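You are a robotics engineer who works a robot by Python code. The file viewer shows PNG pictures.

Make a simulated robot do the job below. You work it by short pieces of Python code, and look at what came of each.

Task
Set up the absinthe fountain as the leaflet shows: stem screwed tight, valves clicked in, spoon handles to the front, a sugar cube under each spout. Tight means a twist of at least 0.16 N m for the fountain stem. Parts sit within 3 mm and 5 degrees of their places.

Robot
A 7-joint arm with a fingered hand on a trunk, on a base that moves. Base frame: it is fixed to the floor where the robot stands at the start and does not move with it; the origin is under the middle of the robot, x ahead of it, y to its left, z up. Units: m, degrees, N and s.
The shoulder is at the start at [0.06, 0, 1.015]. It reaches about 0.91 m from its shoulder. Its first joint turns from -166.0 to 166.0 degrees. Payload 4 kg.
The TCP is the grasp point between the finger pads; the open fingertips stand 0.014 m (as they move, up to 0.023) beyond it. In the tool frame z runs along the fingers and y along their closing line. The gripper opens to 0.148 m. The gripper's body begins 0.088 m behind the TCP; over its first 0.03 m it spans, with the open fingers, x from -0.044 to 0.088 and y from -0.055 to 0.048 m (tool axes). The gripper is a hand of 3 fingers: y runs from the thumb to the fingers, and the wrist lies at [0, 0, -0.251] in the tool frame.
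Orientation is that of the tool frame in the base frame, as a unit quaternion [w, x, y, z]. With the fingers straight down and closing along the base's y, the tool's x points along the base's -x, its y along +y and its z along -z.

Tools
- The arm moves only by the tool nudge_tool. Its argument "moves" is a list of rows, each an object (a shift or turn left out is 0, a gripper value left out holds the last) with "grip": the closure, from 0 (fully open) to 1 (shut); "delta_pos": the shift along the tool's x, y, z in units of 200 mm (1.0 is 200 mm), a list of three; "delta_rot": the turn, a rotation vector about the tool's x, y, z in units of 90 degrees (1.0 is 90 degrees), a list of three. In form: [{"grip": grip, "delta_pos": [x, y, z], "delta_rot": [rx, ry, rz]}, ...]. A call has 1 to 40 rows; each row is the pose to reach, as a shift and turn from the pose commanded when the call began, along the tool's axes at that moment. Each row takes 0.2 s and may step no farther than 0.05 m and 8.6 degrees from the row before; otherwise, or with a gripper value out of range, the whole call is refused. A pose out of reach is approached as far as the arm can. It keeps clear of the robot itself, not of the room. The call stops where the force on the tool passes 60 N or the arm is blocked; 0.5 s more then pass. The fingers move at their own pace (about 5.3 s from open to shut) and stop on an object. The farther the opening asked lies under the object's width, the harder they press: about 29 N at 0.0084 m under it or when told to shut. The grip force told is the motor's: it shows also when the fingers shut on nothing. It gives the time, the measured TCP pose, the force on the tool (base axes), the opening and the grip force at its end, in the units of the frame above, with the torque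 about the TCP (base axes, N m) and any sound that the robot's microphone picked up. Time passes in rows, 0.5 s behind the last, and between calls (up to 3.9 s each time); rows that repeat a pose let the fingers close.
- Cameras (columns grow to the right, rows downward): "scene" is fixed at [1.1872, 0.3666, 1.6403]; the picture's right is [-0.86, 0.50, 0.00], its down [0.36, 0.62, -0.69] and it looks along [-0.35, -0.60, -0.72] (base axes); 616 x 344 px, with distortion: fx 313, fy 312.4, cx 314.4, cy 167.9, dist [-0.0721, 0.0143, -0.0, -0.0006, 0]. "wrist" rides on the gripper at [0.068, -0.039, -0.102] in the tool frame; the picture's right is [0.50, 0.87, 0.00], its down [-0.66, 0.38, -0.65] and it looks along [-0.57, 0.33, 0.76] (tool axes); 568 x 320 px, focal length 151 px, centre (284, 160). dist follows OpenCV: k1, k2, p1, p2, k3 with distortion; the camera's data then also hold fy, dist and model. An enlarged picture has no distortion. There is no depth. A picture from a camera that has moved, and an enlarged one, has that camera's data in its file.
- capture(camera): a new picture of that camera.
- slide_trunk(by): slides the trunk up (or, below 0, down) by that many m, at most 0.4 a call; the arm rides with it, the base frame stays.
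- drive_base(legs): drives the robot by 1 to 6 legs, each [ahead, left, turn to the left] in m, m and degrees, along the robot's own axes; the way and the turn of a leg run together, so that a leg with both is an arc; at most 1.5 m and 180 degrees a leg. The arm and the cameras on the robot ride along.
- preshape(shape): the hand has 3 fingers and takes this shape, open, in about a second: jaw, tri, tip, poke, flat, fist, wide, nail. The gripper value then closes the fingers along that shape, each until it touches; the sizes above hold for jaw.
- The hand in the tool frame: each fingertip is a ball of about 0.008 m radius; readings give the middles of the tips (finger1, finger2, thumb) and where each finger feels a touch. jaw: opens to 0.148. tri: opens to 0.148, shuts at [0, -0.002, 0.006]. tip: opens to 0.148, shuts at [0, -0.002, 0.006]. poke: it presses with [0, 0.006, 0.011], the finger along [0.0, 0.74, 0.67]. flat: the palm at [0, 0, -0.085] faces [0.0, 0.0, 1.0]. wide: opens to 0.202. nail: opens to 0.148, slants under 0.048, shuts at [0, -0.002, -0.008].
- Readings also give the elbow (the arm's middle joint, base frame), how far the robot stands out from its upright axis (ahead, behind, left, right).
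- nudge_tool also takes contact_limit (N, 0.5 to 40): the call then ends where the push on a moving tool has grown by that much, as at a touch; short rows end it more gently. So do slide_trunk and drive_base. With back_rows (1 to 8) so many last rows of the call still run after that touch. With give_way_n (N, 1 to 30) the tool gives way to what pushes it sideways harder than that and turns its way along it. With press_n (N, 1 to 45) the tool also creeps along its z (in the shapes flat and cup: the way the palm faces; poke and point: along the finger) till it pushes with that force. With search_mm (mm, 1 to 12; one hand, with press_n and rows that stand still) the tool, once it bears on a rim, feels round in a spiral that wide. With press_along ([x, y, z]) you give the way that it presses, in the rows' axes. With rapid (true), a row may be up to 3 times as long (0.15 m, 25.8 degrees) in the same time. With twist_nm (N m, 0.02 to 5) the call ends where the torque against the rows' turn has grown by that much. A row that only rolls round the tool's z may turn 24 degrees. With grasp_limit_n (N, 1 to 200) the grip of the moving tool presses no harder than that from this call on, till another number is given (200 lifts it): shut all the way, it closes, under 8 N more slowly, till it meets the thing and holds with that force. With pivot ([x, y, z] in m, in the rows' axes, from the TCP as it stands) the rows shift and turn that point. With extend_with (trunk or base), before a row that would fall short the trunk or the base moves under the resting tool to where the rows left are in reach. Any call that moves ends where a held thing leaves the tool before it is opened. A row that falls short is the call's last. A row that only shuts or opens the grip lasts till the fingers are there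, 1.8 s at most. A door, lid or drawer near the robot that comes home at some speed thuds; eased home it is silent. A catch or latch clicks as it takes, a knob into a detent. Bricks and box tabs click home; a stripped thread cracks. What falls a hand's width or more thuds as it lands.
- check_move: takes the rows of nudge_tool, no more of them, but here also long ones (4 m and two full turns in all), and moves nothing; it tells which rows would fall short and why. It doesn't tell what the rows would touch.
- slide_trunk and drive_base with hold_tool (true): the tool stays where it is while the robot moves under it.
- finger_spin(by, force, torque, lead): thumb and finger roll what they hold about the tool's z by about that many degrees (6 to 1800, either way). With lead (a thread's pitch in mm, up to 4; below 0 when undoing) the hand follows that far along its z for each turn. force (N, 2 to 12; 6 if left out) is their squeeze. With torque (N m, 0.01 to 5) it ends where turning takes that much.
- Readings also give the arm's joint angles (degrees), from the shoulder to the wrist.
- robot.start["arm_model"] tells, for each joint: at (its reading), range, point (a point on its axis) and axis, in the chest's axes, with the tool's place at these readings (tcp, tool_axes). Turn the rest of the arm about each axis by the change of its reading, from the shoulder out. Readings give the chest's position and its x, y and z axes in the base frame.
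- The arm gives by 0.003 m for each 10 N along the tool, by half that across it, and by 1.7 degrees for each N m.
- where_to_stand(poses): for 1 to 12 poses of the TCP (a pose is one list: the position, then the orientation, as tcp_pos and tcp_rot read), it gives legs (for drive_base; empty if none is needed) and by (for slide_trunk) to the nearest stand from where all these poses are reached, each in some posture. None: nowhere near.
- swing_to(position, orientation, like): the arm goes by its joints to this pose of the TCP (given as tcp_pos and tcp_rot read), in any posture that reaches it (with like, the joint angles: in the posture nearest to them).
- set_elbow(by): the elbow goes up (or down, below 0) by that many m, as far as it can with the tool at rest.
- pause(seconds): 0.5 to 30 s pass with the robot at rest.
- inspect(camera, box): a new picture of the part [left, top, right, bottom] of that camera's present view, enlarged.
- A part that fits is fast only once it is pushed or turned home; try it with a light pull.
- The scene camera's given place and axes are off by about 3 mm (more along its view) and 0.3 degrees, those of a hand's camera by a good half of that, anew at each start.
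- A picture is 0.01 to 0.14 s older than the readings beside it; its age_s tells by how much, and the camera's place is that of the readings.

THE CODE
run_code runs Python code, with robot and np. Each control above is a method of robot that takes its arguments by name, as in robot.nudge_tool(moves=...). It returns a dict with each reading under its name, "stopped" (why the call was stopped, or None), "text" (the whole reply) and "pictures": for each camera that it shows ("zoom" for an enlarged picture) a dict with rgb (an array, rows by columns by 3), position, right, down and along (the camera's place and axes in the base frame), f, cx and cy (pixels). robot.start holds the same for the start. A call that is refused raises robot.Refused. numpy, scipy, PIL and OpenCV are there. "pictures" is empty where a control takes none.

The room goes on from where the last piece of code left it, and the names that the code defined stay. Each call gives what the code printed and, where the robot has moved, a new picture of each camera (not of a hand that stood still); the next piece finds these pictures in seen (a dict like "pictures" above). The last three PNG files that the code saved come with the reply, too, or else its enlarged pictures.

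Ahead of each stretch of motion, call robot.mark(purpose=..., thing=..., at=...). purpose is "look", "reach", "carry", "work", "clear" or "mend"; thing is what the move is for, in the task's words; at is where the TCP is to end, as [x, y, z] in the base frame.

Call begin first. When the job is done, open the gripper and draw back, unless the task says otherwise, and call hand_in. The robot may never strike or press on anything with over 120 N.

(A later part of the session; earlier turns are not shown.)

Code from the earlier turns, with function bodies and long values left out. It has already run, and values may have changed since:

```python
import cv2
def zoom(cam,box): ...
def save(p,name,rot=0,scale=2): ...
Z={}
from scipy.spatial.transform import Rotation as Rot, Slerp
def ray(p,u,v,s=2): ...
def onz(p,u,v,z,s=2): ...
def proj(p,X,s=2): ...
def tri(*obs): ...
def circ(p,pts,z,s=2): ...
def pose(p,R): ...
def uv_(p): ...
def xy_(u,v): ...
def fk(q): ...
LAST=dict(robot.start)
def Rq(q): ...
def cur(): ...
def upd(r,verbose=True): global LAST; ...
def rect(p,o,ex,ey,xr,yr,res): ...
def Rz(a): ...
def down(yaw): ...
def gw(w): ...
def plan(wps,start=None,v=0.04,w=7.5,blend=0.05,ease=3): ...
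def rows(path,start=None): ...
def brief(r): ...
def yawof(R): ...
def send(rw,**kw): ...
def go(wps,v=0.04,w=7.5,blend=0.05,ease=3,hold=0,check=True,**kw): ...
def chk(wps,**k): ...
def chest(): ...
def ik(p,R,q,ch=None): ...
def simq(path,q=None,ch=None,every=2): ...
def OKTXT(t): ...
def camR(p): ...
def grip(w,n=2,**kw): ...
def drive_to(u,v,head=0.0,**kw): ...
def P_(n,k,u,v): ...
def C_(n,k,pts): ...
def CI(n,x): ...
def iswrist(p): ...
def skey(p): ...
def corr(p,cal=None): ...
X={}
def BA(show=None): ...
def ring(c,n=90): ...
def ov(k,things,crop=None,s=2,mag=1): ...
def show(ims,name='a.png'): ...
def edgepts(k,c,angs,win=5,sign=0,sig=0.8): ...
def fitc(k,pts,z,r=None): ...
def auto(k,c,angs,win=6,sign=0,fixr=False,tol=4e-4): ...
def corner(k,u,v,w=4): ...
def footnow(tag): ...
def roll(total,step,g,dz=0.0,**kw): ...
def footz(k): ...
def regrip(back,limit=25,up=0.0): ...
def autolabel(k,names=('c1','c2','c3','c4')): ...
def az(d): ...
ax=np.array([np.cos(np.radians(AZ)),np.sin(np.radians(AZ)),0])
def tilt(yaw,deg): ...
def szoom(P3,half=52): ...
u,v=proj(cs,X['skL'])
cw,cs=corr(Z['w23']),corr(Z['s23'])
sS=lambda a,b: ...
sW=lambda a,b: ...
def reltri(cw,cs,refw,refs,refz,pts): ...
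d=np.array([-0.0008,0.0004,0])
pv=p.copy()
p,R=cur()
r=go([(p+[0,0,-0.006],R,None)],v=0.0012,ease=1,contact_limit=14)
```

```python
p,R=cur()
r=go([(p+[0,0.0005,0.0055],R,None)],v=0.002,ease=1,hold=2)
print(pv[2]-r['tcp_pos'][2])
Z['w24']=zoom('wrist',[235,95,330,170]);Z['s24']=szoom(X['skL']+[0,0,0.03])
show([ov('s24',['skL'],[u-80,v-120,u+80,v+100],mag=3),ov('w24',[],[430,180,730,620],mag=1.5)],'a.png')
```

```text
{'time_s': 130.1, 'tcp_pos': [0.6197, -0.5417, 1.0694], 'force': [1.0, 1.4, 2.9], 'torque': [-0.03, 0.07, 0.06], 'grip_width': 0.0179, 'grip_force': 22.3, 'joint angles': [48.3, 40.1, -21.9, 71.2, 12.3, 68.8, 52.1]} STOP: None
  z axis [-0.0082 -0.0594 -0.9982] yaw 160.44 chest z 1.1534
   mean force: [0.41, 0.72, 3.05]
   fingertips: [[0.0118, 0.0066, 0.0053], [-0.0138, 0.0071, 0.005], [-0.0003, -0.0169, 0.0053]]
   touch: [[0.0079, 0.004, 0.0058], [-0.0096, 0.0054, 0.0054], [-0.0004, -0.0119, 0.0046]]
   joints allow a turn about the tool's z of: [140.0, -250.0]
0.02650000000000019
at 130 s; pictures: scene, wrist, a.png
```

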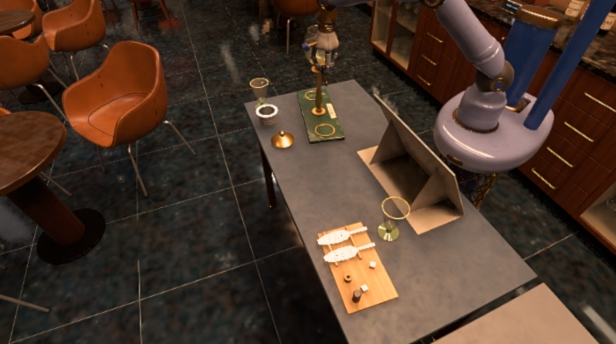

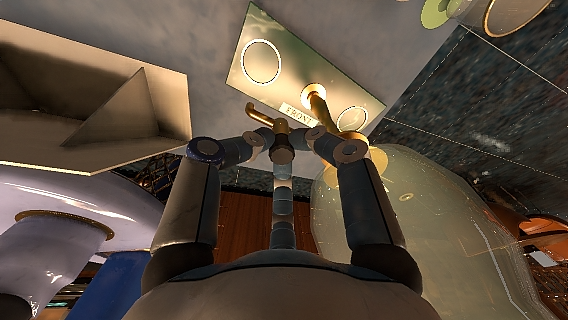

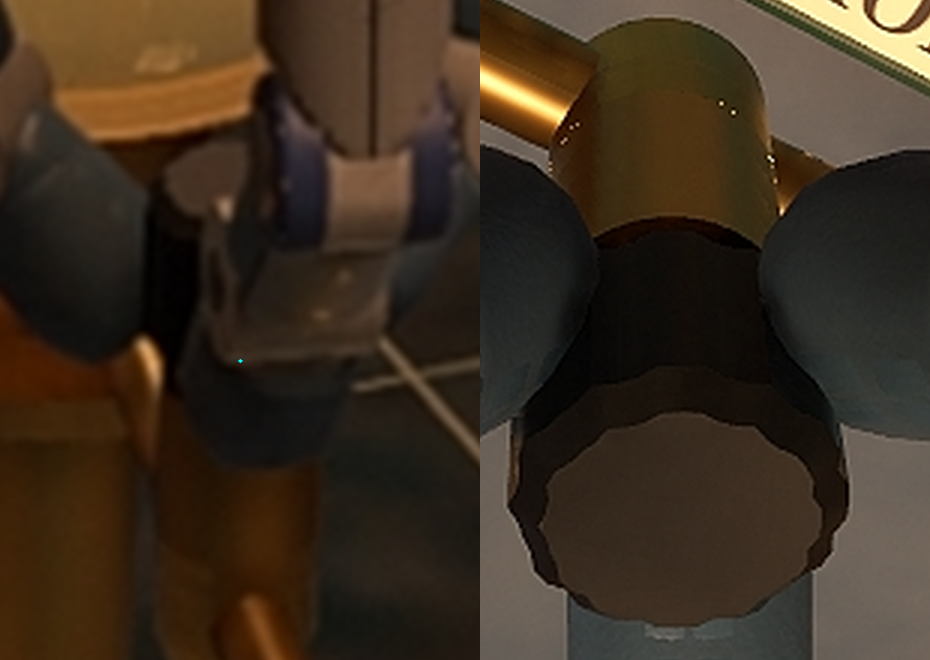

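```python
p,R=cur()
r=go([(p+[0,0.0,0.005],R,None)],v=0.002,ease=1,hold=2)
print(pv[2]-r['tcp_pos'][2])
Z['w24']=zoom('wrist',[235,95,330,170]);Z['s24']=szoom(X['skL']+[0,0,0.03])
show([ov('s24',['skL'],[u-80,v-120,u+80,v+100],mag=3),ov('w24',[],[430,180,730,620],mag=1.5)],'a.png')
```

```text
{'time_s': 131.6, 'tcp_pos': [0.6191, -0.5424, 1.0721], 'force': [-0.6, -0.8, -1.9], 'torque': [-0.02, 0.01, 0.04], 'grip_width': 0.0175, 'grip_force': 15.7, 'joint angles': [48.4, 39.9, -22.0, 70.9, 12.3, 69.2, 52.1]} STOP: None
  z axis [-0.0082 -0.0594 -0.9982] yaw 160.44 chest z 1.1534
   mean force: [-0.21, -0.54, -1.46]
   fingertips: [[0.0143, 0.0079, 0.0059], [-0.0131, 0.0076, 0.0059], [-0.0003, -0.0169, 0.0053]]
   touch: [[0.008, 0.0055, 0.0046], [-0.0096, 0.0059, 0.0064], [-0.0005, -0.0119, 0.0057]]
   joints allow a turn about the tool's z of: [140.0, -250.0]
0.023800000000000043
at 132 s; pictures: scene, wrist, a.png
```

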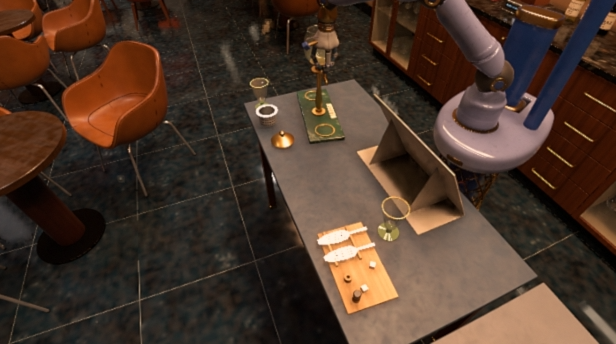

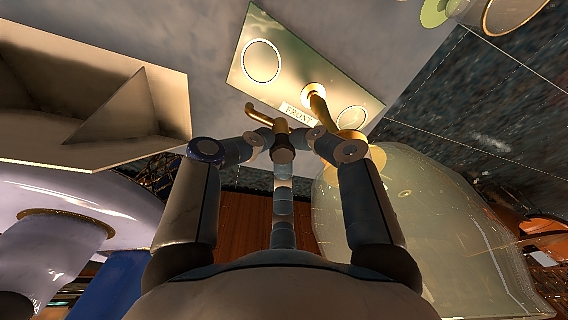

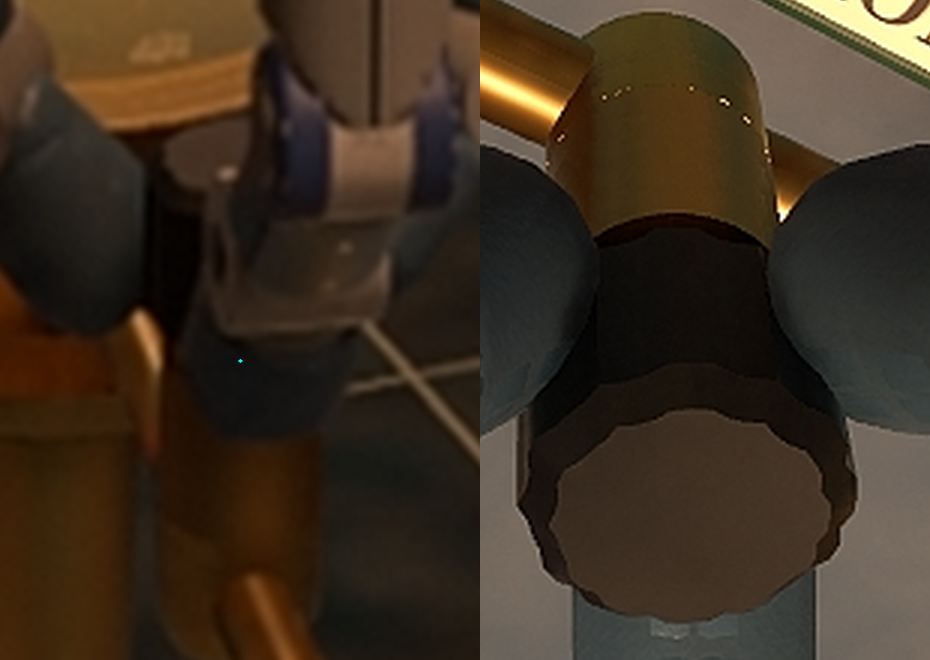

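```python
robot.mark(purpose='clear',thing='valve',at=[0.66,-0.44,1.14])
p,R=cur()
path=[(p,R,gw(0.035))]+plan([(p+[0,0,0.04]+0.003*ax,R,gw(0.035)),([0.67,-0.42,1.14],tilt(-185,3),gw(0.035))],v=0.025,blend=0.02)
r=send(rows(path))
Z['s25']=szoom(X['skL']+[0,0,0.03]);cw=corr(robot.capture(camera='wrist')['pictures']['wrist'])
def wzoom(P3,half=48):
    cw=corr(robot.capture(camera='wrist')['pictures']['wrist']);u,v=proj(cw,P3,1);h=half*0.563
    u=np.clip(u,half,568-half);v=np.clip(v,h,320-h);return zoom('wrist',[int(u-half),int(v-h),int(u+half),int(v+h)])
Z['w25']=wzoom(X['skL']+[0,0,0.01])
show([ov('s25',['skL','skR'],[u-150,v-260,u+80,v+170],mag=2),ov('w25',[],[250,0,950,640])],'a.png')
```

```text
{'time_s': 135.0, 'tcp_pos': [0.6712, -0.4192, 1.1406], 'force': [0.4, -0.5, 0.3], 'torque': [-0.03, -0.01, 0.0], 'grip_width': 0.0354, 'grip_force': 0.0, 'joint angles': [34.9, 28.4, -19.5, 77.1, 6.7, 74.0, 53.4]} STOP: None
  z axis [-0.0047 -0.0578 -0.9983] yaw 174.61 chest z 1.1534
   fingertips: [[0.0221, 0.0124, 0.0068], [-0.022, 0.0128, 0.006], [-0.0001, -0.0251, 0.0059]]
   joints allow a turn about the tool's z of: [150.0, -240.0]
at 135 s; pictures: scene, wrist, a.png
```

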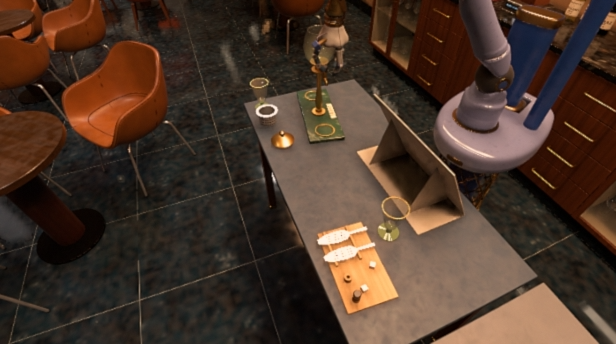

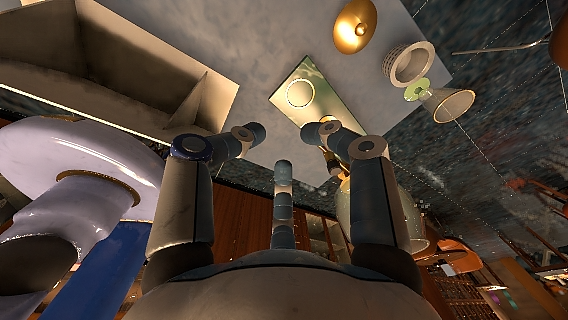

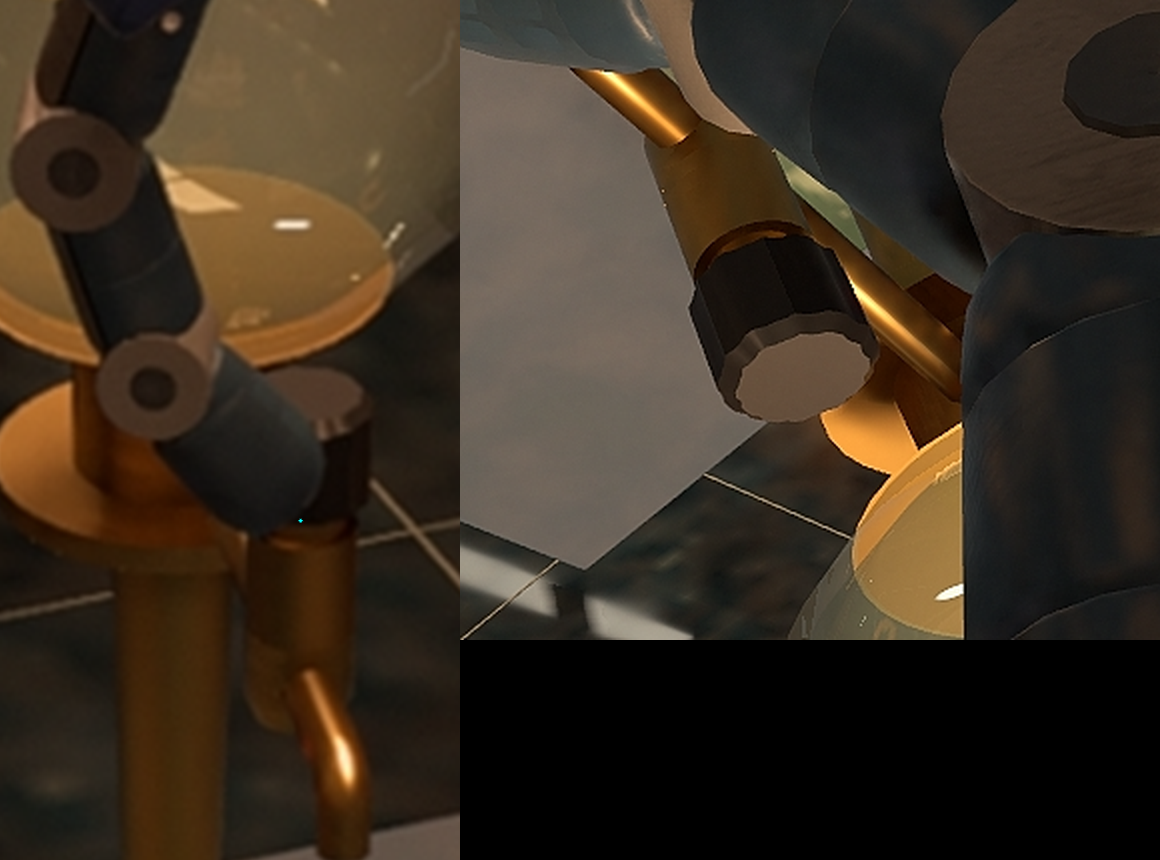

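```python
robot.mark(purpose='reach',thing='second valve',at=[0.927,0.1405,0.823])
r=drive_to(-0.146,0.845,12.0)
Rv=tilt(-50,5)
r=go([([0.90,0.10,0.97],tilt(-62,5),gw(0.035)),(np.r_[X['v2'][:2],0.852],Rv,gw(0.035))],blend=0.08,hold=1)
Z['w26']=zoom('wrist',[205,45,365,175])
show([ov('w26',['v2']+[f'cu{a}{i}' for a in (1,2) for i in range(4)])],'a.png')
```

```text
{'time_s': 136.7, 'tcp_pos': [0.7009, -0.2625, 1.1406], 'force': [-0.3, -0.6, -0.2], 'torque': [-0.03, -0.02, 0.03], 'grip_width': 0.0354, 'grip_force': 0.0, 'joint angles': [34.9, 28.4, -19.5, 77.0, 6.7, 74.1, 53.4]} STOP: None
  z axis [-0.0068 -0.0597 -0.9982] yaw 174.61 chest z 1.1538
   fingertips: [[0.0221, 0.0124, 0.0068], [-0.022, 0.0128, 0.006], [-0.0001, -0.0251, 0.0059]]
  base [0.2308, 0.0371, 11.7] [-0.1441  0.8409] [0.505, 0.332, 0.312, 0.444]
{'time_s': 141.7, 'tcp_pos': [0.9256, 0.1397, 0.8516], 'force': [-0.2, -0.1, -0.7], 'torque': [0.02, 0.01, -0.01], 'grip_width': 0.0354, 'grip_force': 0.1, 'joint angles': [10.8, 69.9, 13.6, 52.0, -11.9, 54.8, -28.4]} STOP: None
  z axis [ 0.0698  0.0601 -0.9958] yaw -49.84 chest z 1.1539
   fingertips: [[0.0221, 0.0124, 0.0068], [-0.022, 0.0128, 0.006], [-0.0001, -0.0251, 0.0059]]
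   joints allow a turn about the tool's z of: [220.0, -160.0]
at 142 s; pictures: scene, wrist, a.png
```

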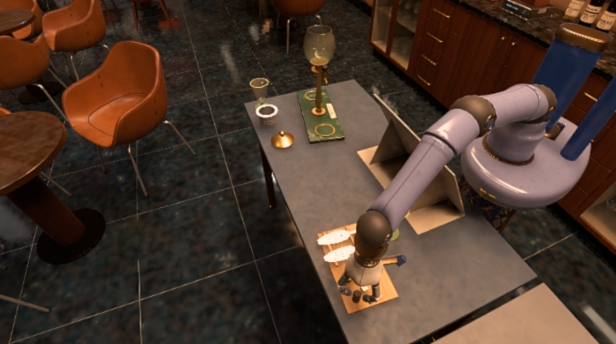

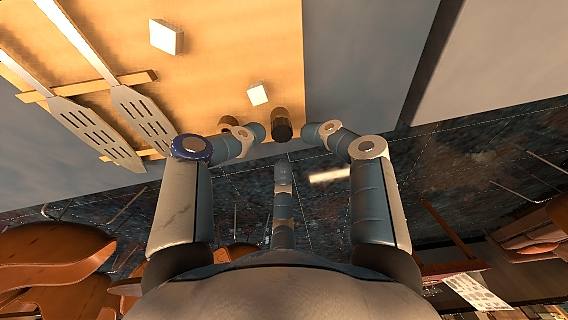

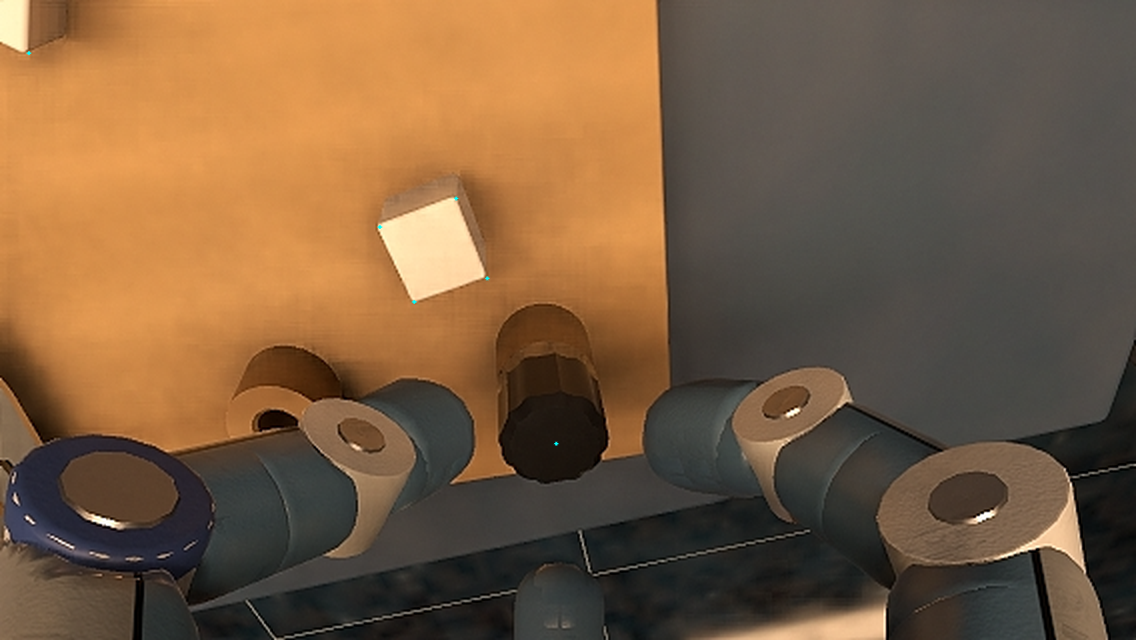

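```python
Z['w26sp']=zoom('wrist',[0,0,200,185]);Z['w26c']=zoom('wrist',[130,10,290,115])
gp=np.r_[X['v2'][:2],0.8252-0.0065]+[0,-0.0003,0]
r=go([(gp-Rv.apply([0,0,0.005]),Rv,None)],v=0.015)
r=grip(0.0,n=2,grasp_limit_n=22)
Z['w27']=zoom('wrist',[225,85,345,185])
assert 0.013<r['grip_width']<0.024 and len(r['touch'])==3
robot.mark(purpose='carry',thing='second valve',at=[0.553,-0.728,1.072])
p,R=cur();RR_=tilt(-19.7,3.5)
r=go([(p+[0,0,0.032],R,None),(p+[-0.005,0,0.10],R,None),([0.80,-0.08,1.17],tilt(-35,4),None),([0.64,-0.29,1.25],RR_,None)],v=0.035,blend=0.06,ease=4,hold=1)
Z['w28']=zoom('wrist',[225,85,345,185]);Z['s28']=szoom(cur()[0]+[0,0,0.01]);u,v=proj(corr(Z['s28']),cur()[0]);print(u,v)
show([ov('s28',[],[u-80,v-60,u+80,v+160],mag=4),ov('w28',[],[440,260,660,520],mag=3)],'a.png')
```

```text
{'time_s': 142.7, 'tcp_pos': [0.928, 0.1404, 0.8241], 'force': [0.0, 0.9, 0.0], 'torque': [0.0, 0.04, 0.01], 'grip_width': 0.0354, 'grip_force': 0.0, 'joint angles': [10.2, 73.6, 13.0, 49.3, -12.1, 54.0, -28.1]} STOP: None
  z axis [ 0.0664  0.0572 -0.9962] yaw -50.1 chest z 1.1539
   fingertips: [[0.0221, 0.0124, 0.0068], [-0.022, 0.0128, 0.006], [-0.0001, -0.0251, 0.0059]]
   joints allow a turn about the tool's z of: [220.0, -160.0]
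{'time_s': 144.3, 'tcp_pos': [0.928, 0.1403, 0.8239], 'force': [-0.7, 0.5, 0.7], 'torque': [-0.01, 0.0, 0.01], 'grip_width': 0.0187, 'grip_force': 22.0, 'joint angles': [10.2, 73.6, 13.0, 49.3, -12.1, 53.9, -28.1]} STOP: None
  z axis [ 0.0664  0.0572 -0.9962] yaw -50.1 chest z 1.1539
   mean force: [-0.18, -0.22, 0.14]
   fingertips: [[0.0138, 0.0076, 0.0054], [-0.011, 0.0081, 0.0051], [-0.0001, -0.016, 0.005]]
   touch: [[0.009, 0.0048, 0.0052], [-0.0071, 0.0058, 0.0049], [0.0, -0.0112, 0.0053]]
   joints allow a turn about the tool's z of: [220.0, -160.0]
{'time_s': 149.6, 'tcp_pos': [0.6419, -0.288, 1.2521], 'force': [-0.4, -0.4, -0.1], 'torque': [-0.02, 0.01, 0.02], 'grip_width': 0.0186, 'grip_force': 22.6, 'joint angles': [68.3, 25.4, 17.8, 61.4, -4.3, 95.2, -110.7]} STOP: None
  z axis [ 0.0237  0.0547 -0.9982] yaw -19.82 chest z 1.1542
   fingertips: [[0.0138, 0.0076, 0.0054], [-0.0129, 0.008, 0.0054], [-0.0001, -0.016, 0.005]]
   touch: [[0.0093, 0.0048, 0.0056], [-0.0091, 0.0064, 0.0057], [-0.0003, -0.0113, 0.0049]]
   joints allow a turn about the tool's z of: [300.0, -70.0]
608.4083762765431 410.64755378321297
at 150 s; pictures: scene, wrist, a.png
```

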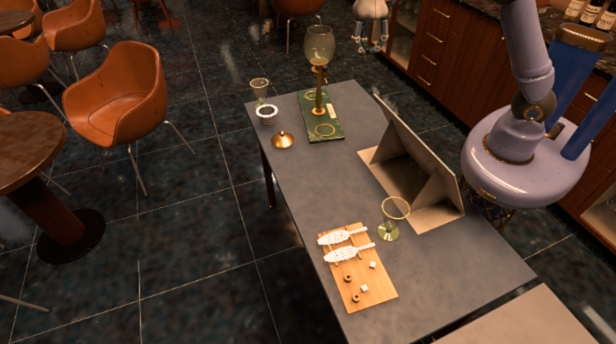

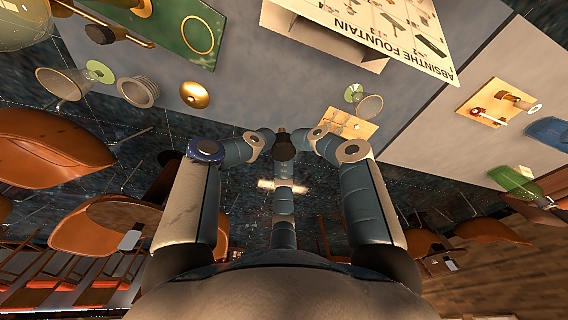

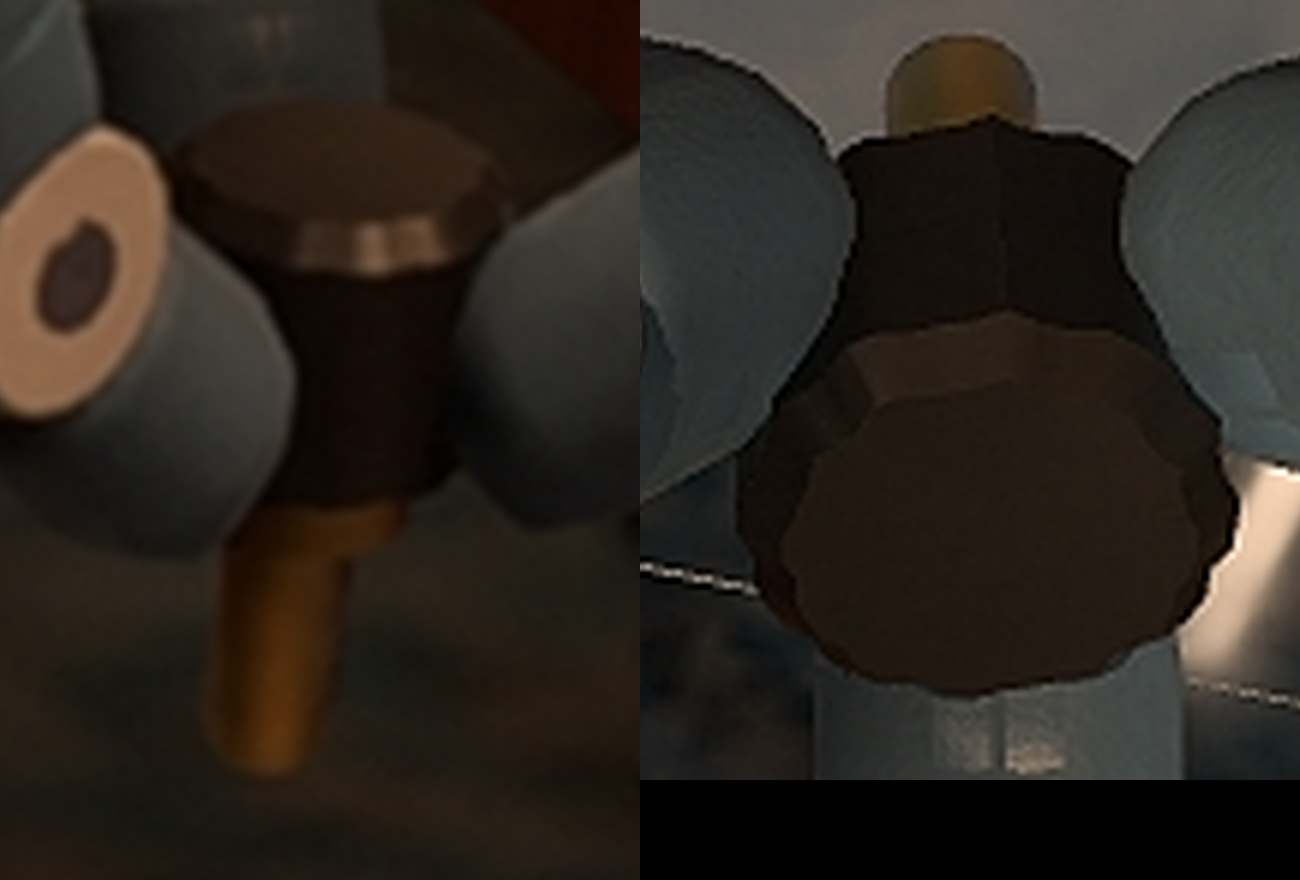

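```python
cw,cs=corr(Z['w28']),corr(Z['s28'])
sS=lambda a,b:(int((u-80)*4)/4+a/4,int((v-60)*4)/4+b/4);sW=lambda a,b:(440+(a-640)/3,260+b/3)
top=tri((cw,*sW(991,540)),(cs,*sS(338,160)));tip=tri((cw,*sW(961,100)),(cs,*sS(266,740)));print(top,tip)
d=tip[0]-top[0];d/=np.linalg.norm(d);print(np.degrees(d)[:2])
p,R=cur();tipT=R.inv().apply(tip[0]-p);axT=R.inv().apply(d);print('in tool',R.inv().apply(top[0]-p),tipT,np.degrees(axT))
r=drive_to(-0.137,0.36,11.7)
```

```text
(array([ 0.6402, -0.2893,  1.2562]), [0.1, 0.1]) (array([ 0.6408, -0.2888,  1.2193]), [0.2, 0.2])
[1.0349 0.6869]
in tool [ 0.0012 -0.0015 -0.0042] [ 0.0008 -0.0031  0.0327] [-0.5225 -2.413  57.2426]
{'time_s': 153.7, 'tcp_pos': [0.5875, -0.7781, 1.2524], 'force': [0.8, -0.3, -1.0], 'torque': [-0.01, 0.01, 0.01], 'grip_width': 0.0193, 'grip_force': 21.9, 'joint angles': [68.3, 25.4, 17.7, 61.5, -4.3, 95.2, -110.7]} STOP: None
  z axis [ 0.0217  0.0551 -0.9982] yaw -19.7 chest z 1.1545
   fingertips: [[0.0138, 0.0076, 0.0054], [-0.0129, 0.008, 0.0054], [-0.0001, -0.016, 0.005]]
   touch: [[0.0084, 0.0047, 0.0047], [-0.0093, 0.0058, 0.0047], [-0.0003, -0.011, 0.0053]]
  base [0.1788, -0.4519, 12.2] [-0.1292  0.3494] [0.391, 0.305, 0.312, 0.47]
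at 154 s; pictures: scene, wrist
```

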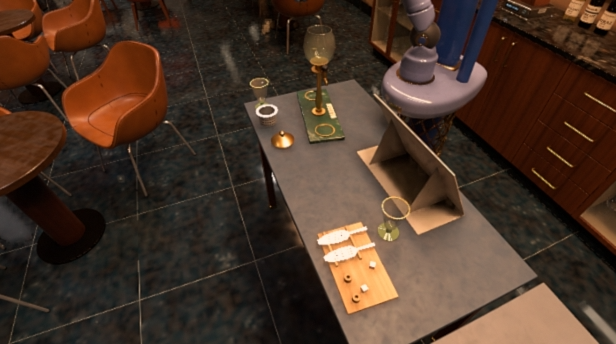

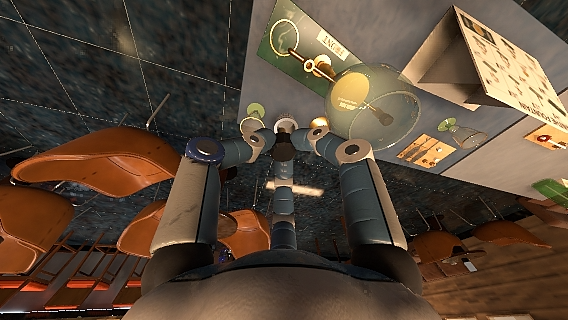

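```python
Z['w29']=zoom('wrist',[262,10,400,100]);Z['s29']=szoom(X['skR']+[0,0,0.0])
RR_=tilt(-19.7,3.0)*Rot.from_euler('y',0.5,degrees=True)
tg=X['skR']+[0,0,0.011]-RR_.apply(tipT)
r=go([(tg-0.025*ax+[0,0,0.09],RR_,None),(tg-0.012*ax+[0,0,0.015],RR_,None),(tg,RR_,None)],v=0.022,blend=0.03,hold=2)
Z['w30']=zoom('wrist',[235,95,330,170]);Z['s30']=szoom(X['skR']+[0,0,0.0])
cs=corr(Z['s30']);u,v=proj(cs,X['skR']);print(u,v)
show([ov('s30',['skR'],[u-80,v-170,u+80,v+50],mag=4),ov('w30',[np.r_[X['skR'],0.009]],[430,180,730,620],mag=2)],'a.png')
```

```text
{'time_s': 156.8, 'tcp_pos': [0.555, -0.7288, 1.099], 'force': [-0.5, -0.2, -0.3], 'torque': [0.01, 0.0, 0.01], 'grip_width': 0.0195, 'grip_force': 22.3, 'joint angles': [69.4, 17.8, 16.8, 100.1, -2.7, 64.4, -110.4]} STOP: None
  z axis [ 0.0112  0.0528 -0.9985] yaw -19.69 chest z 1.1545
   mean force: [0.02, 0.0, -0.16]
   fingertips: [[0.0138, 0.0076, 0.0054], [-0.0129, 0.008, 0.0054], [-0.0001, -0.016, 0.005]]
   touch: [[0.0096, 0.0053, 0.0043], [-0.0069, 0.006, 0.0052], [0.0002, -0.0111, 0.005]]
   joints allow a turn about the tool's z of: [300.0, -110.0]
620.362258677398 369.38078950110526
at 157 s; pictures: scene, wrist, a.png
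```

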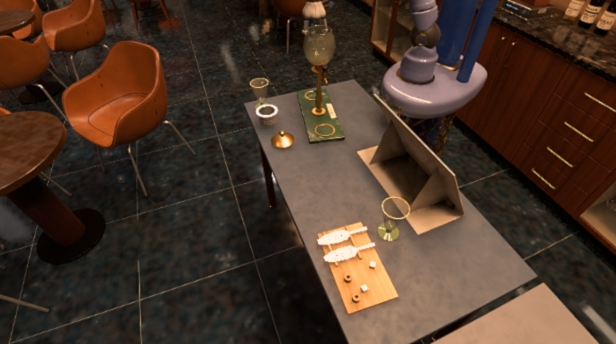

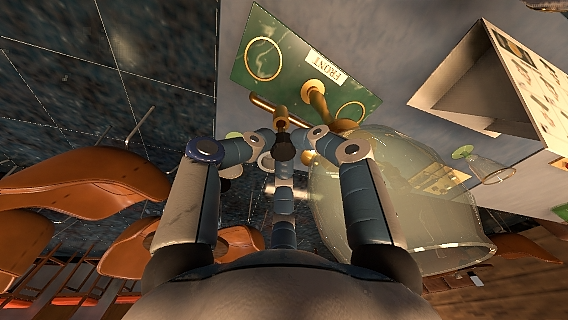

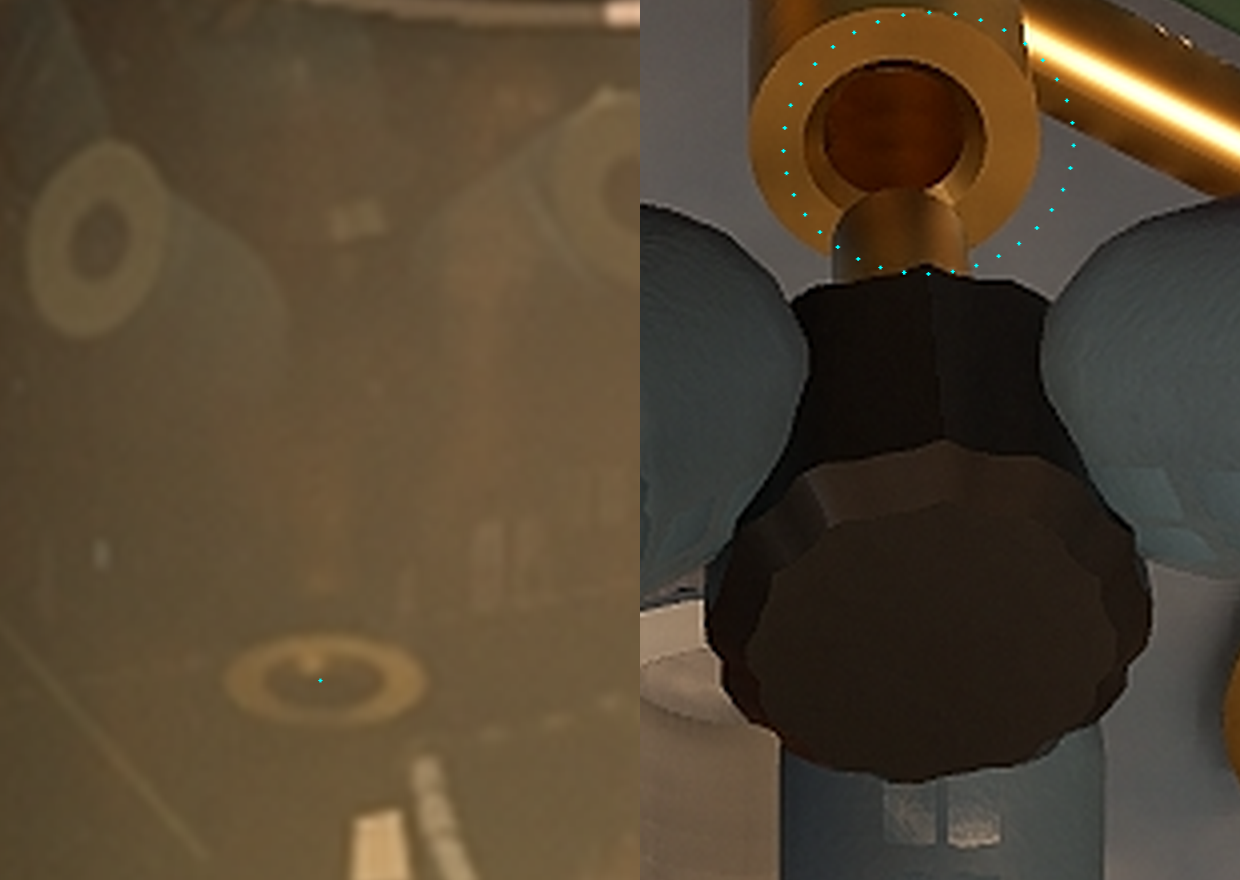

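```python
cw,cs=corr(Z['w30']),corr(Z['s30'])
sS=lambda a,b:(int((u-80)*4)/4+a/4,int((v-170)*4)/4+b/4);sW=lambda a,b:(430+(a-640)/2,180+b/2)
o=reltri(cw,cs,sW(895,138),sS(326,680),1.0557,[(sW(900,246),sS(315,568))])[0]
assert np.linalg.norm(o[:2])<0.003
p,R=cur();d=np.r_[-o[:2],0];pv=p.copy()
r=go([(p+d+[0,0,-0.006],R,None),(p+d+[0,0,-0.034],R,None)],v=0.004,blend=0.003,ease=1,contact_limit=6)
print(pv[2]-r['tcp_pos'][2])
if pv[2]-r['tcp_pos'][2]>0.022:
    robot.mark(purpose='work',thing='second valve',at=[0.554,-0.729,1.068])
    p,R=cur()
    r=go([(p+[0,0,-0.007],R,None)],v=0.0012,ease=1,contact_limit=14);print(pv[2]-r['tcp_pos'][2])
Z['w31']=zoom('wrist',[235,95,330,170]);show([ov('w31',[],[430,140,730,620],mag=1.5)],'a.png')
```

```text
ref [ 0.5528 -0.7282  1.0557] wrist shift [0.0602 2.5837 0.    ]
[ 1.2102  0.1235 10.6928] [0.0, 0.0]
{'time_s': 159.3, 'tcp_pos': [0.5529, -0.7289, 1.0711], 'force': [-0.7, -1.1, 3.2], 'torque': [0.06, -0.02, 0.04], 'grip_width': 0.0201, 'grip_force': 22.4, 'joint angles': [69.2, 19.5, 16.4, 102.8, -3.1, 59.9, -110.3]} STOP: stopped in row 9: the force on the tool changed by as much as was asked; the commanded pose now lies on the row's line, as far along as the tool got
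  z axis [ 0.0112  0.0529 -0.9985] yaw -19.57 chest z 1.1545
   fingertips: [[0.0138, 0.0076, 0.0054], [-0.0129, 0.008, 0.0054], [-0.0001, -0.016, 0.005]]
   touch: [[0.0086, 0.0051, 0.0057], [-0.0089, 0.0057, 0.0052], [0.0, -0.012, 0.0045]]
   joints allow a turn about the tool's z of: [340.0, -110.0]
   heard: snap
   stopped in row 9: the force on the tool changed by as much as was asked; the commanded pose now lies on the row's line, as far along as the tool got
0.027900000000000036
{'time_s': 160.7, 'tcp_pos': [0.5527, -0.7308, 1.0678], 'force': [-1.7, -1.6, 13.7], 'torque': [0.04, -0.02, 0.02], 'grip_width': 0.0204, 'grip_force': 22.0, 'joint angles': [69.1, 19.8, 16.3, 103.1, -3.2, 59.3, -110.3]} STOP: None
  z axis [ 0.0145  0.0482 -0.9987] yaw -19.69 chest z 1.1537
   fingertips: [[0.0137, 0.0069, 0.0036], [-0.0125, 0.0067, 0.0049], [0.0006, -0.017, 0.0049]]
   touch: [[0.0087, 0.005, 0.0038], [-0.0089, 0.0056, 0.0047], [0.0004, -0.0122, 0.0046]]
   joints allow a turn about the tool's z of: [340.0, -110.0]
0.031199999999999894
at 161 s; pictures: scene, wrist, a.png
```

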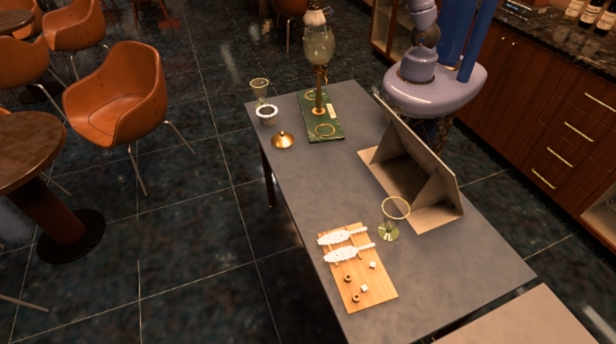

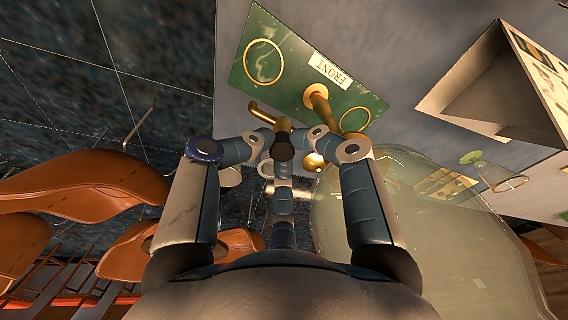

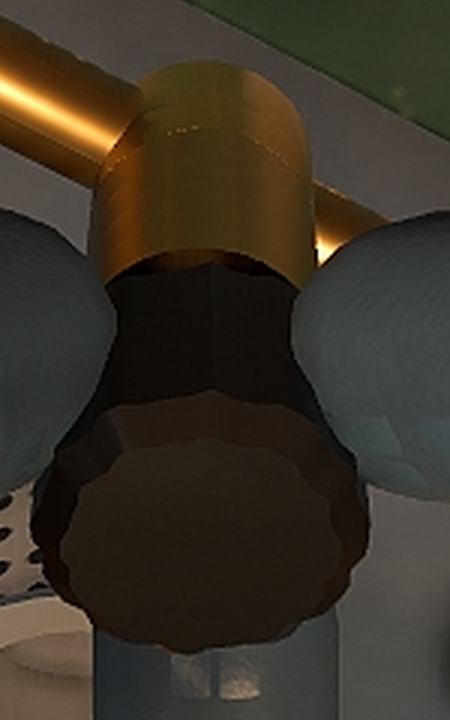

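```python
p,R=cur()
r=go([(p+[0,0,0.0128],R,None)],v=0.003,ease=2,hold=2)
Z['w31']=zoom('wrist',[235,95,330,170]);show([ov('w31',[],[430,140,730,620],mag=1.5)],'a.png')
```

```text
{'time_s': 162.4, 'tcp_pos': [0.5536, -0.7284, 1.0752], 'force': [0.3, 2.2, -2.2], 'torque': [-0.03, -0.02, 0.0], 'grip_width': 0.0198, 'grip_force': 21.8, 'joint angles': [69.0, 19.2, 16.3, 102.5, -3.1, 60.5, -110.2]} STOP: None
  z axis [ 0.0108  0.0509 -0.9986] yaw -19.57 chest z 1.1527
   mean force: [0.59, 2.48, -2.78]
   fingertips: [[0.0132, 0.0079, 0.0054], [-0.0131, 0.008, 0.0047], [0.0009, -0.0167, 0.0054]]
   touch: [[0.0093, 0.0043, 0.0052], [-0.0093, 0.0061, 0.0053], [0.0005, -0.0117, 0.0054]]
   joints allow a turn about the tool's z of: [300.0, -110.0]
at 162 s; pictures: scene, wrist, a.png
```

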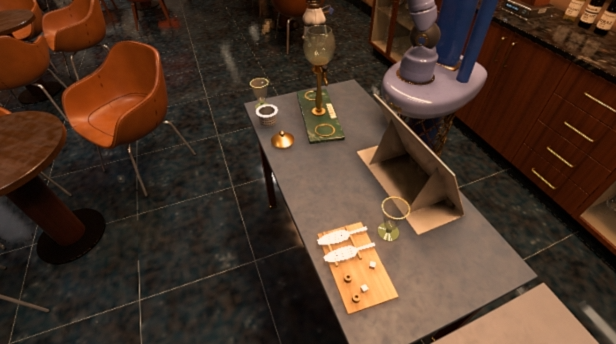

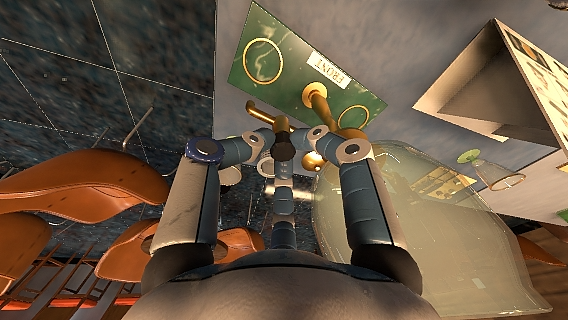

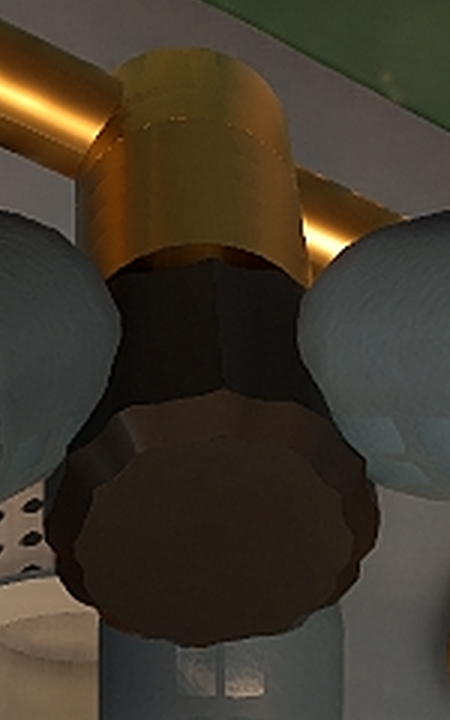

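```python
robot.mark(purpose='clear',thing='second valve',at=[0.53,-0.79,1.16])
p,R=cur()
path=[(p,R,gw(0.035))]+plan([(p+[0,0,0.04]-0.003*ax,R,gw(0.035)),(p-0.08*ax+[0,0,0.09],down(-25),gw(0.035))],v=0.025,blend=0.02)
r=send(rows(path))
def leg(a,b):
    (x,y,h),(x2,y2,h2)=a,b;d=np.array([x2-x,y2-y]);aa=np.radians(h);t=np.radians(h2-h)
    db=np.array([[np.cos(aa),np.sin(aa)],[-np.sin(aa),np.cos(aa)]])@d
    if abs(t)>1e-3: db=np.linalg.solve(np.array([[np.sin(t),-(1-np.cos(t))],[1-np.cos(t),np.sin(t)]])/t,db)
    return [float(db[0]),float(db[1]),float(h2-h)]
def route(stops):
    a=tuple(LAST['robot x, y, heading']);legs=[];tr=[]
    for u_,v_,h in stops:
        b=(*xy_(u_,v_),h);l=leg(a,b);legs.append(l);x,y,hh=a
        for i in range(40):
            hh+=l[2]/80;aa=np.radians(hh);x+=(l[0]*np.cos(aa)-l[1]*np.sin(aa))/40;y+=(l[0]*np.sin(aa)+l[1]*np.cos(aa))/40;hh+=l[2]/80;tr.append((x,y,hh))
        a=b
    return legs,np.array(tr)
OUT=np.array([(0.26,0),(0.25,0.1),(0.215,0.16),(0.2,0.22),(0.15,0.265),(0.02,0.26),(-0.2,0.2),(-0.35,0.05)]);OUT=np.r_[OUT,OUT[::-1]*[1,-1]].astype(np.float32)
def legclear(tr):
    res=[]
    for x,y,h in tr:
        aa=np.radians(h);M=np.array([[np.cos(aa),np.sin(aa)],[-np.sin(aa),np.cos(aa)]])
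        res.append(min(-cv2.pointPolygonTest(OUT*1000,tuple(map(float,M@(xy_(a,b)-[x,y])*1000)),True)/1000 for a in (0.024,0.068,0.52,0.567) for b in (0.023,0.069,1.115,1.16)))
    return np.array(res).reshape(-1,40).min(1)
legs,tr=route([(-0.38,0.28,12.2),(-0.19,-0.36,57),(0.33,-0.30,72)]);print(legs,legclear(tr))
Z['w32']=zoom('wrist',[0,0,568,320]);save(Z['w32'],'a.png')
```

```text
{'time_s': 165.4, 'tcp_pos': [0.5282, -0.8043, 1.1643], 'force': [-0.5, -0.4, 0.3], 'torque': [0.0, 0.01, 0.02], 'grip_width': 0.0358, 'grip_force': 0.1, 'joint angles': [72.7, 19.6, 12.4, 84.9, -4.2, 76.2, -113.0]} STOP: None
  z axis [-0.003   0.0048 -1.    ] yaw -24.82 chest z 1.1527
   fingertips: [[0.0221, 0.0129, 0.0063], [-0.0217, 0.013, 0.0061], [0.0003, -0.025, 0.0057]]
   joints allow a turn about the tool's z of: [300.0, -60.0]
[[-0.25943892811811453, 0.02036716575879387, 0.0], [-0.29880074605281803, -0.6163092728977878, 44.8], [0.2158728397371471, -0.4785073319751717, 15.0]] [0.0552 0.1113 0.0988]
at 165 s; pictures: scene, wrist, a.png
```

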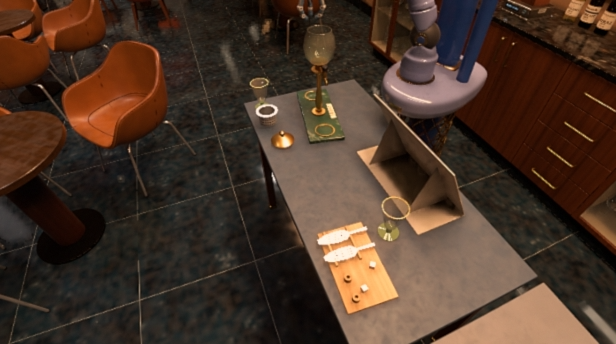

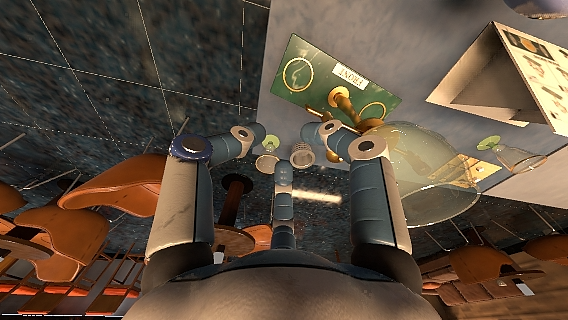

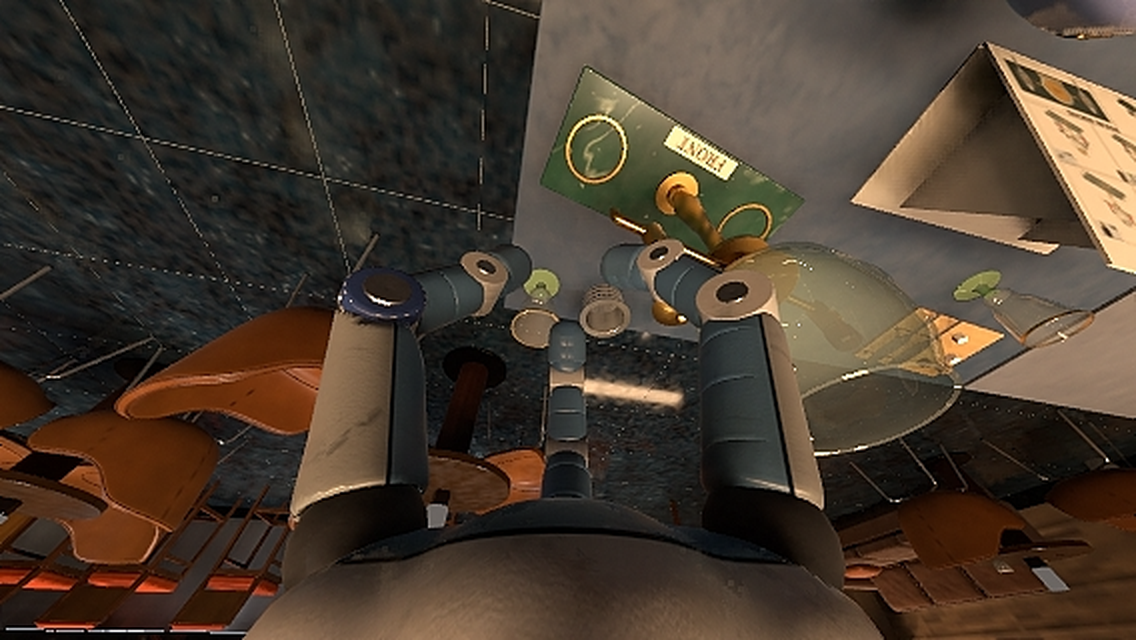

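```python
robot.mark(purpose='reach',thing='ice basket',at=[0.805,-0.706,0.845])
def drive(legs):
    r=robot.drive_base(legs=legs);upd(r,False);brief(r);print('  base',r['robot x, y, heading'],uv_(r['robot x, y, heading']),r['stands out']);return r
r=drive(legs)
Z['s33']=szoom([0.586,-0.634,1.09],60)
Z['s33b']=szoom([0.805,-0.63,0.82])
show([ov('s33',['skL','skR',np.r_[X['pinF'][:2],1.175,0.0458]],[400,0,850,692]),ov('s33b',['bask'],[250,0,950,692])],'a.png')
```

```text
{'time_s': 175.4, 'tcp_pos': [1.0267, -1.0194, 1.1652], 'force': [-0.4, -0.2, 0.6], 'torque': [0.01, 0.01, 0.03], 'grip_width': 0.0358, 'grip_force': 0.1, 'joint angles': [72.7, 19.6, 12.4, 84.9, -4.3, 76.2, -113.0]} STOP: None
  z axis [-0.0032 -0.0031 -1.    ] yaw 36.25 chest z 1.1541
   fingertips: [[0.0221, 0.0129, 0.0063], [-0.0217, 0.013, 0.0061], [0.0003, -0.025, 0.0057]]
  base [0.5487, -1.1559, 72.9] [ 0.3328 -0.2979] [0.337, 0.337, 0.312, 0.478]
at 175 s; pictures: scene, wrist, a.png
```

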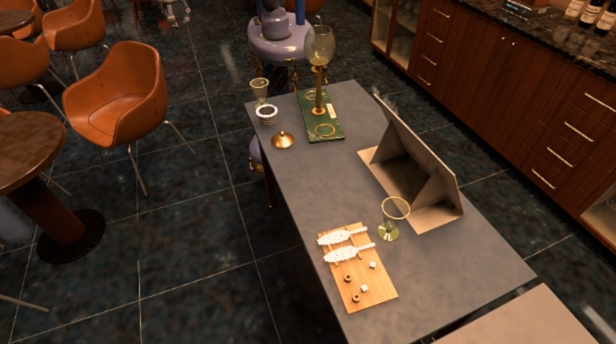

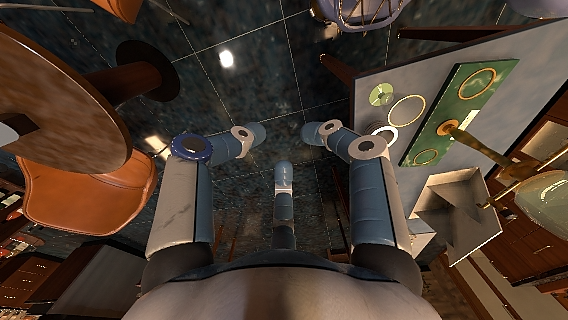

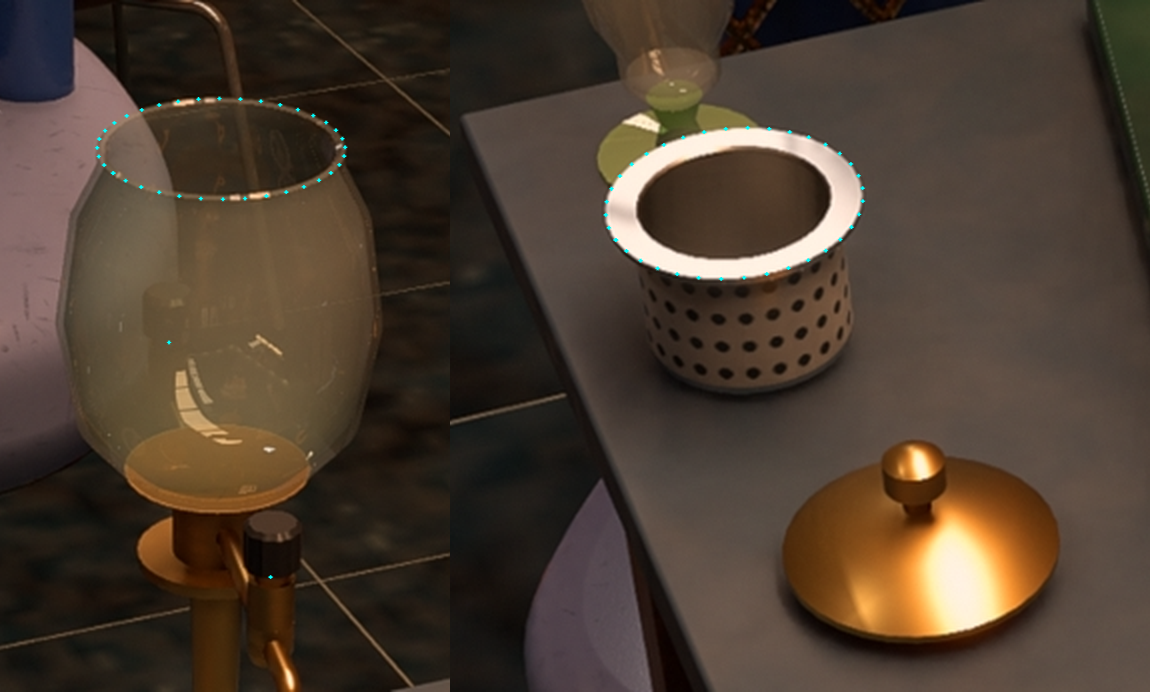

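```python
BA(['bask','g1rim','g1foot','g2rim','pinF'])
Bk=X['bask'].copy();Rb_=down(-71)
r=go([([0.83,-0.73,1.02],down(-60),gw(0.115)),(np.r_[Bk[:2],0.88],Rb_,gw(0.115))],blend=0.07,hold=1)
Z['w34']=zoom('wrist',[190,75,378,200])
c,g=auto('w34',Bk,np.arange(0,360,15),win=6);print(c-Bk,len(g))
show([ov('w34',['bask'])])
```

```text
scene [-1.6806  0.5765 -2.5694  2.8805  0.0518  0.6974] wrist [ 0.1188 -0.3128 -0.3016 -1.351   0.8154 -0.9151]
bask [ 0.8052 -0.7065  0.8424  0.0472] sd mm [0.5 0.5 1.7 0.1]
g1rim [ 0.7806 -0.8288  0.9093  0.0406] sd mm [0.5 0.6 1.6 0.1]
g1foot [ 0.7806 -0.8288  0.7826  0.0341] sd mm [0.5 0.6 1.7 0.2]
g2rim [0.7092 0.013  0.9094 0.0406] sd mm [0.6 0.5 1.6 0.2]
pinF [ 0.5859 -0.634   1.0393] sd mm [0.4 0.4 1.7]
{'time_s': 179.8, 'tcp_pos': [0.8066, -0.7084, 0.8794], 'force': [-0.2, -0.3, 0.0], 'torque': [0.02, 0.0, 0.05], 'grip_width': 0.1115, 'grip_force': 0.0, 'joint angles': [17.4, 41.8, 3.7, 105.0, -4.8, 33.2, 43.5]} STOP: None
  z axis [ 0.0012  0.0016 -1.    ] yaw -71.13 chest z 1.1543
   fingertips: [[0.0558, 0.032, 0.006], [-0.0559, 0.0321, 0.0062], [0.0, -0.065, 0.0056]]
   joints allow a turn about the tool's z of: [180.0, -260.0]
[-0.0005 -0.0005  0.     -0.0002] 24
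at 180 s; pictures: scene, wrist, a.png
```

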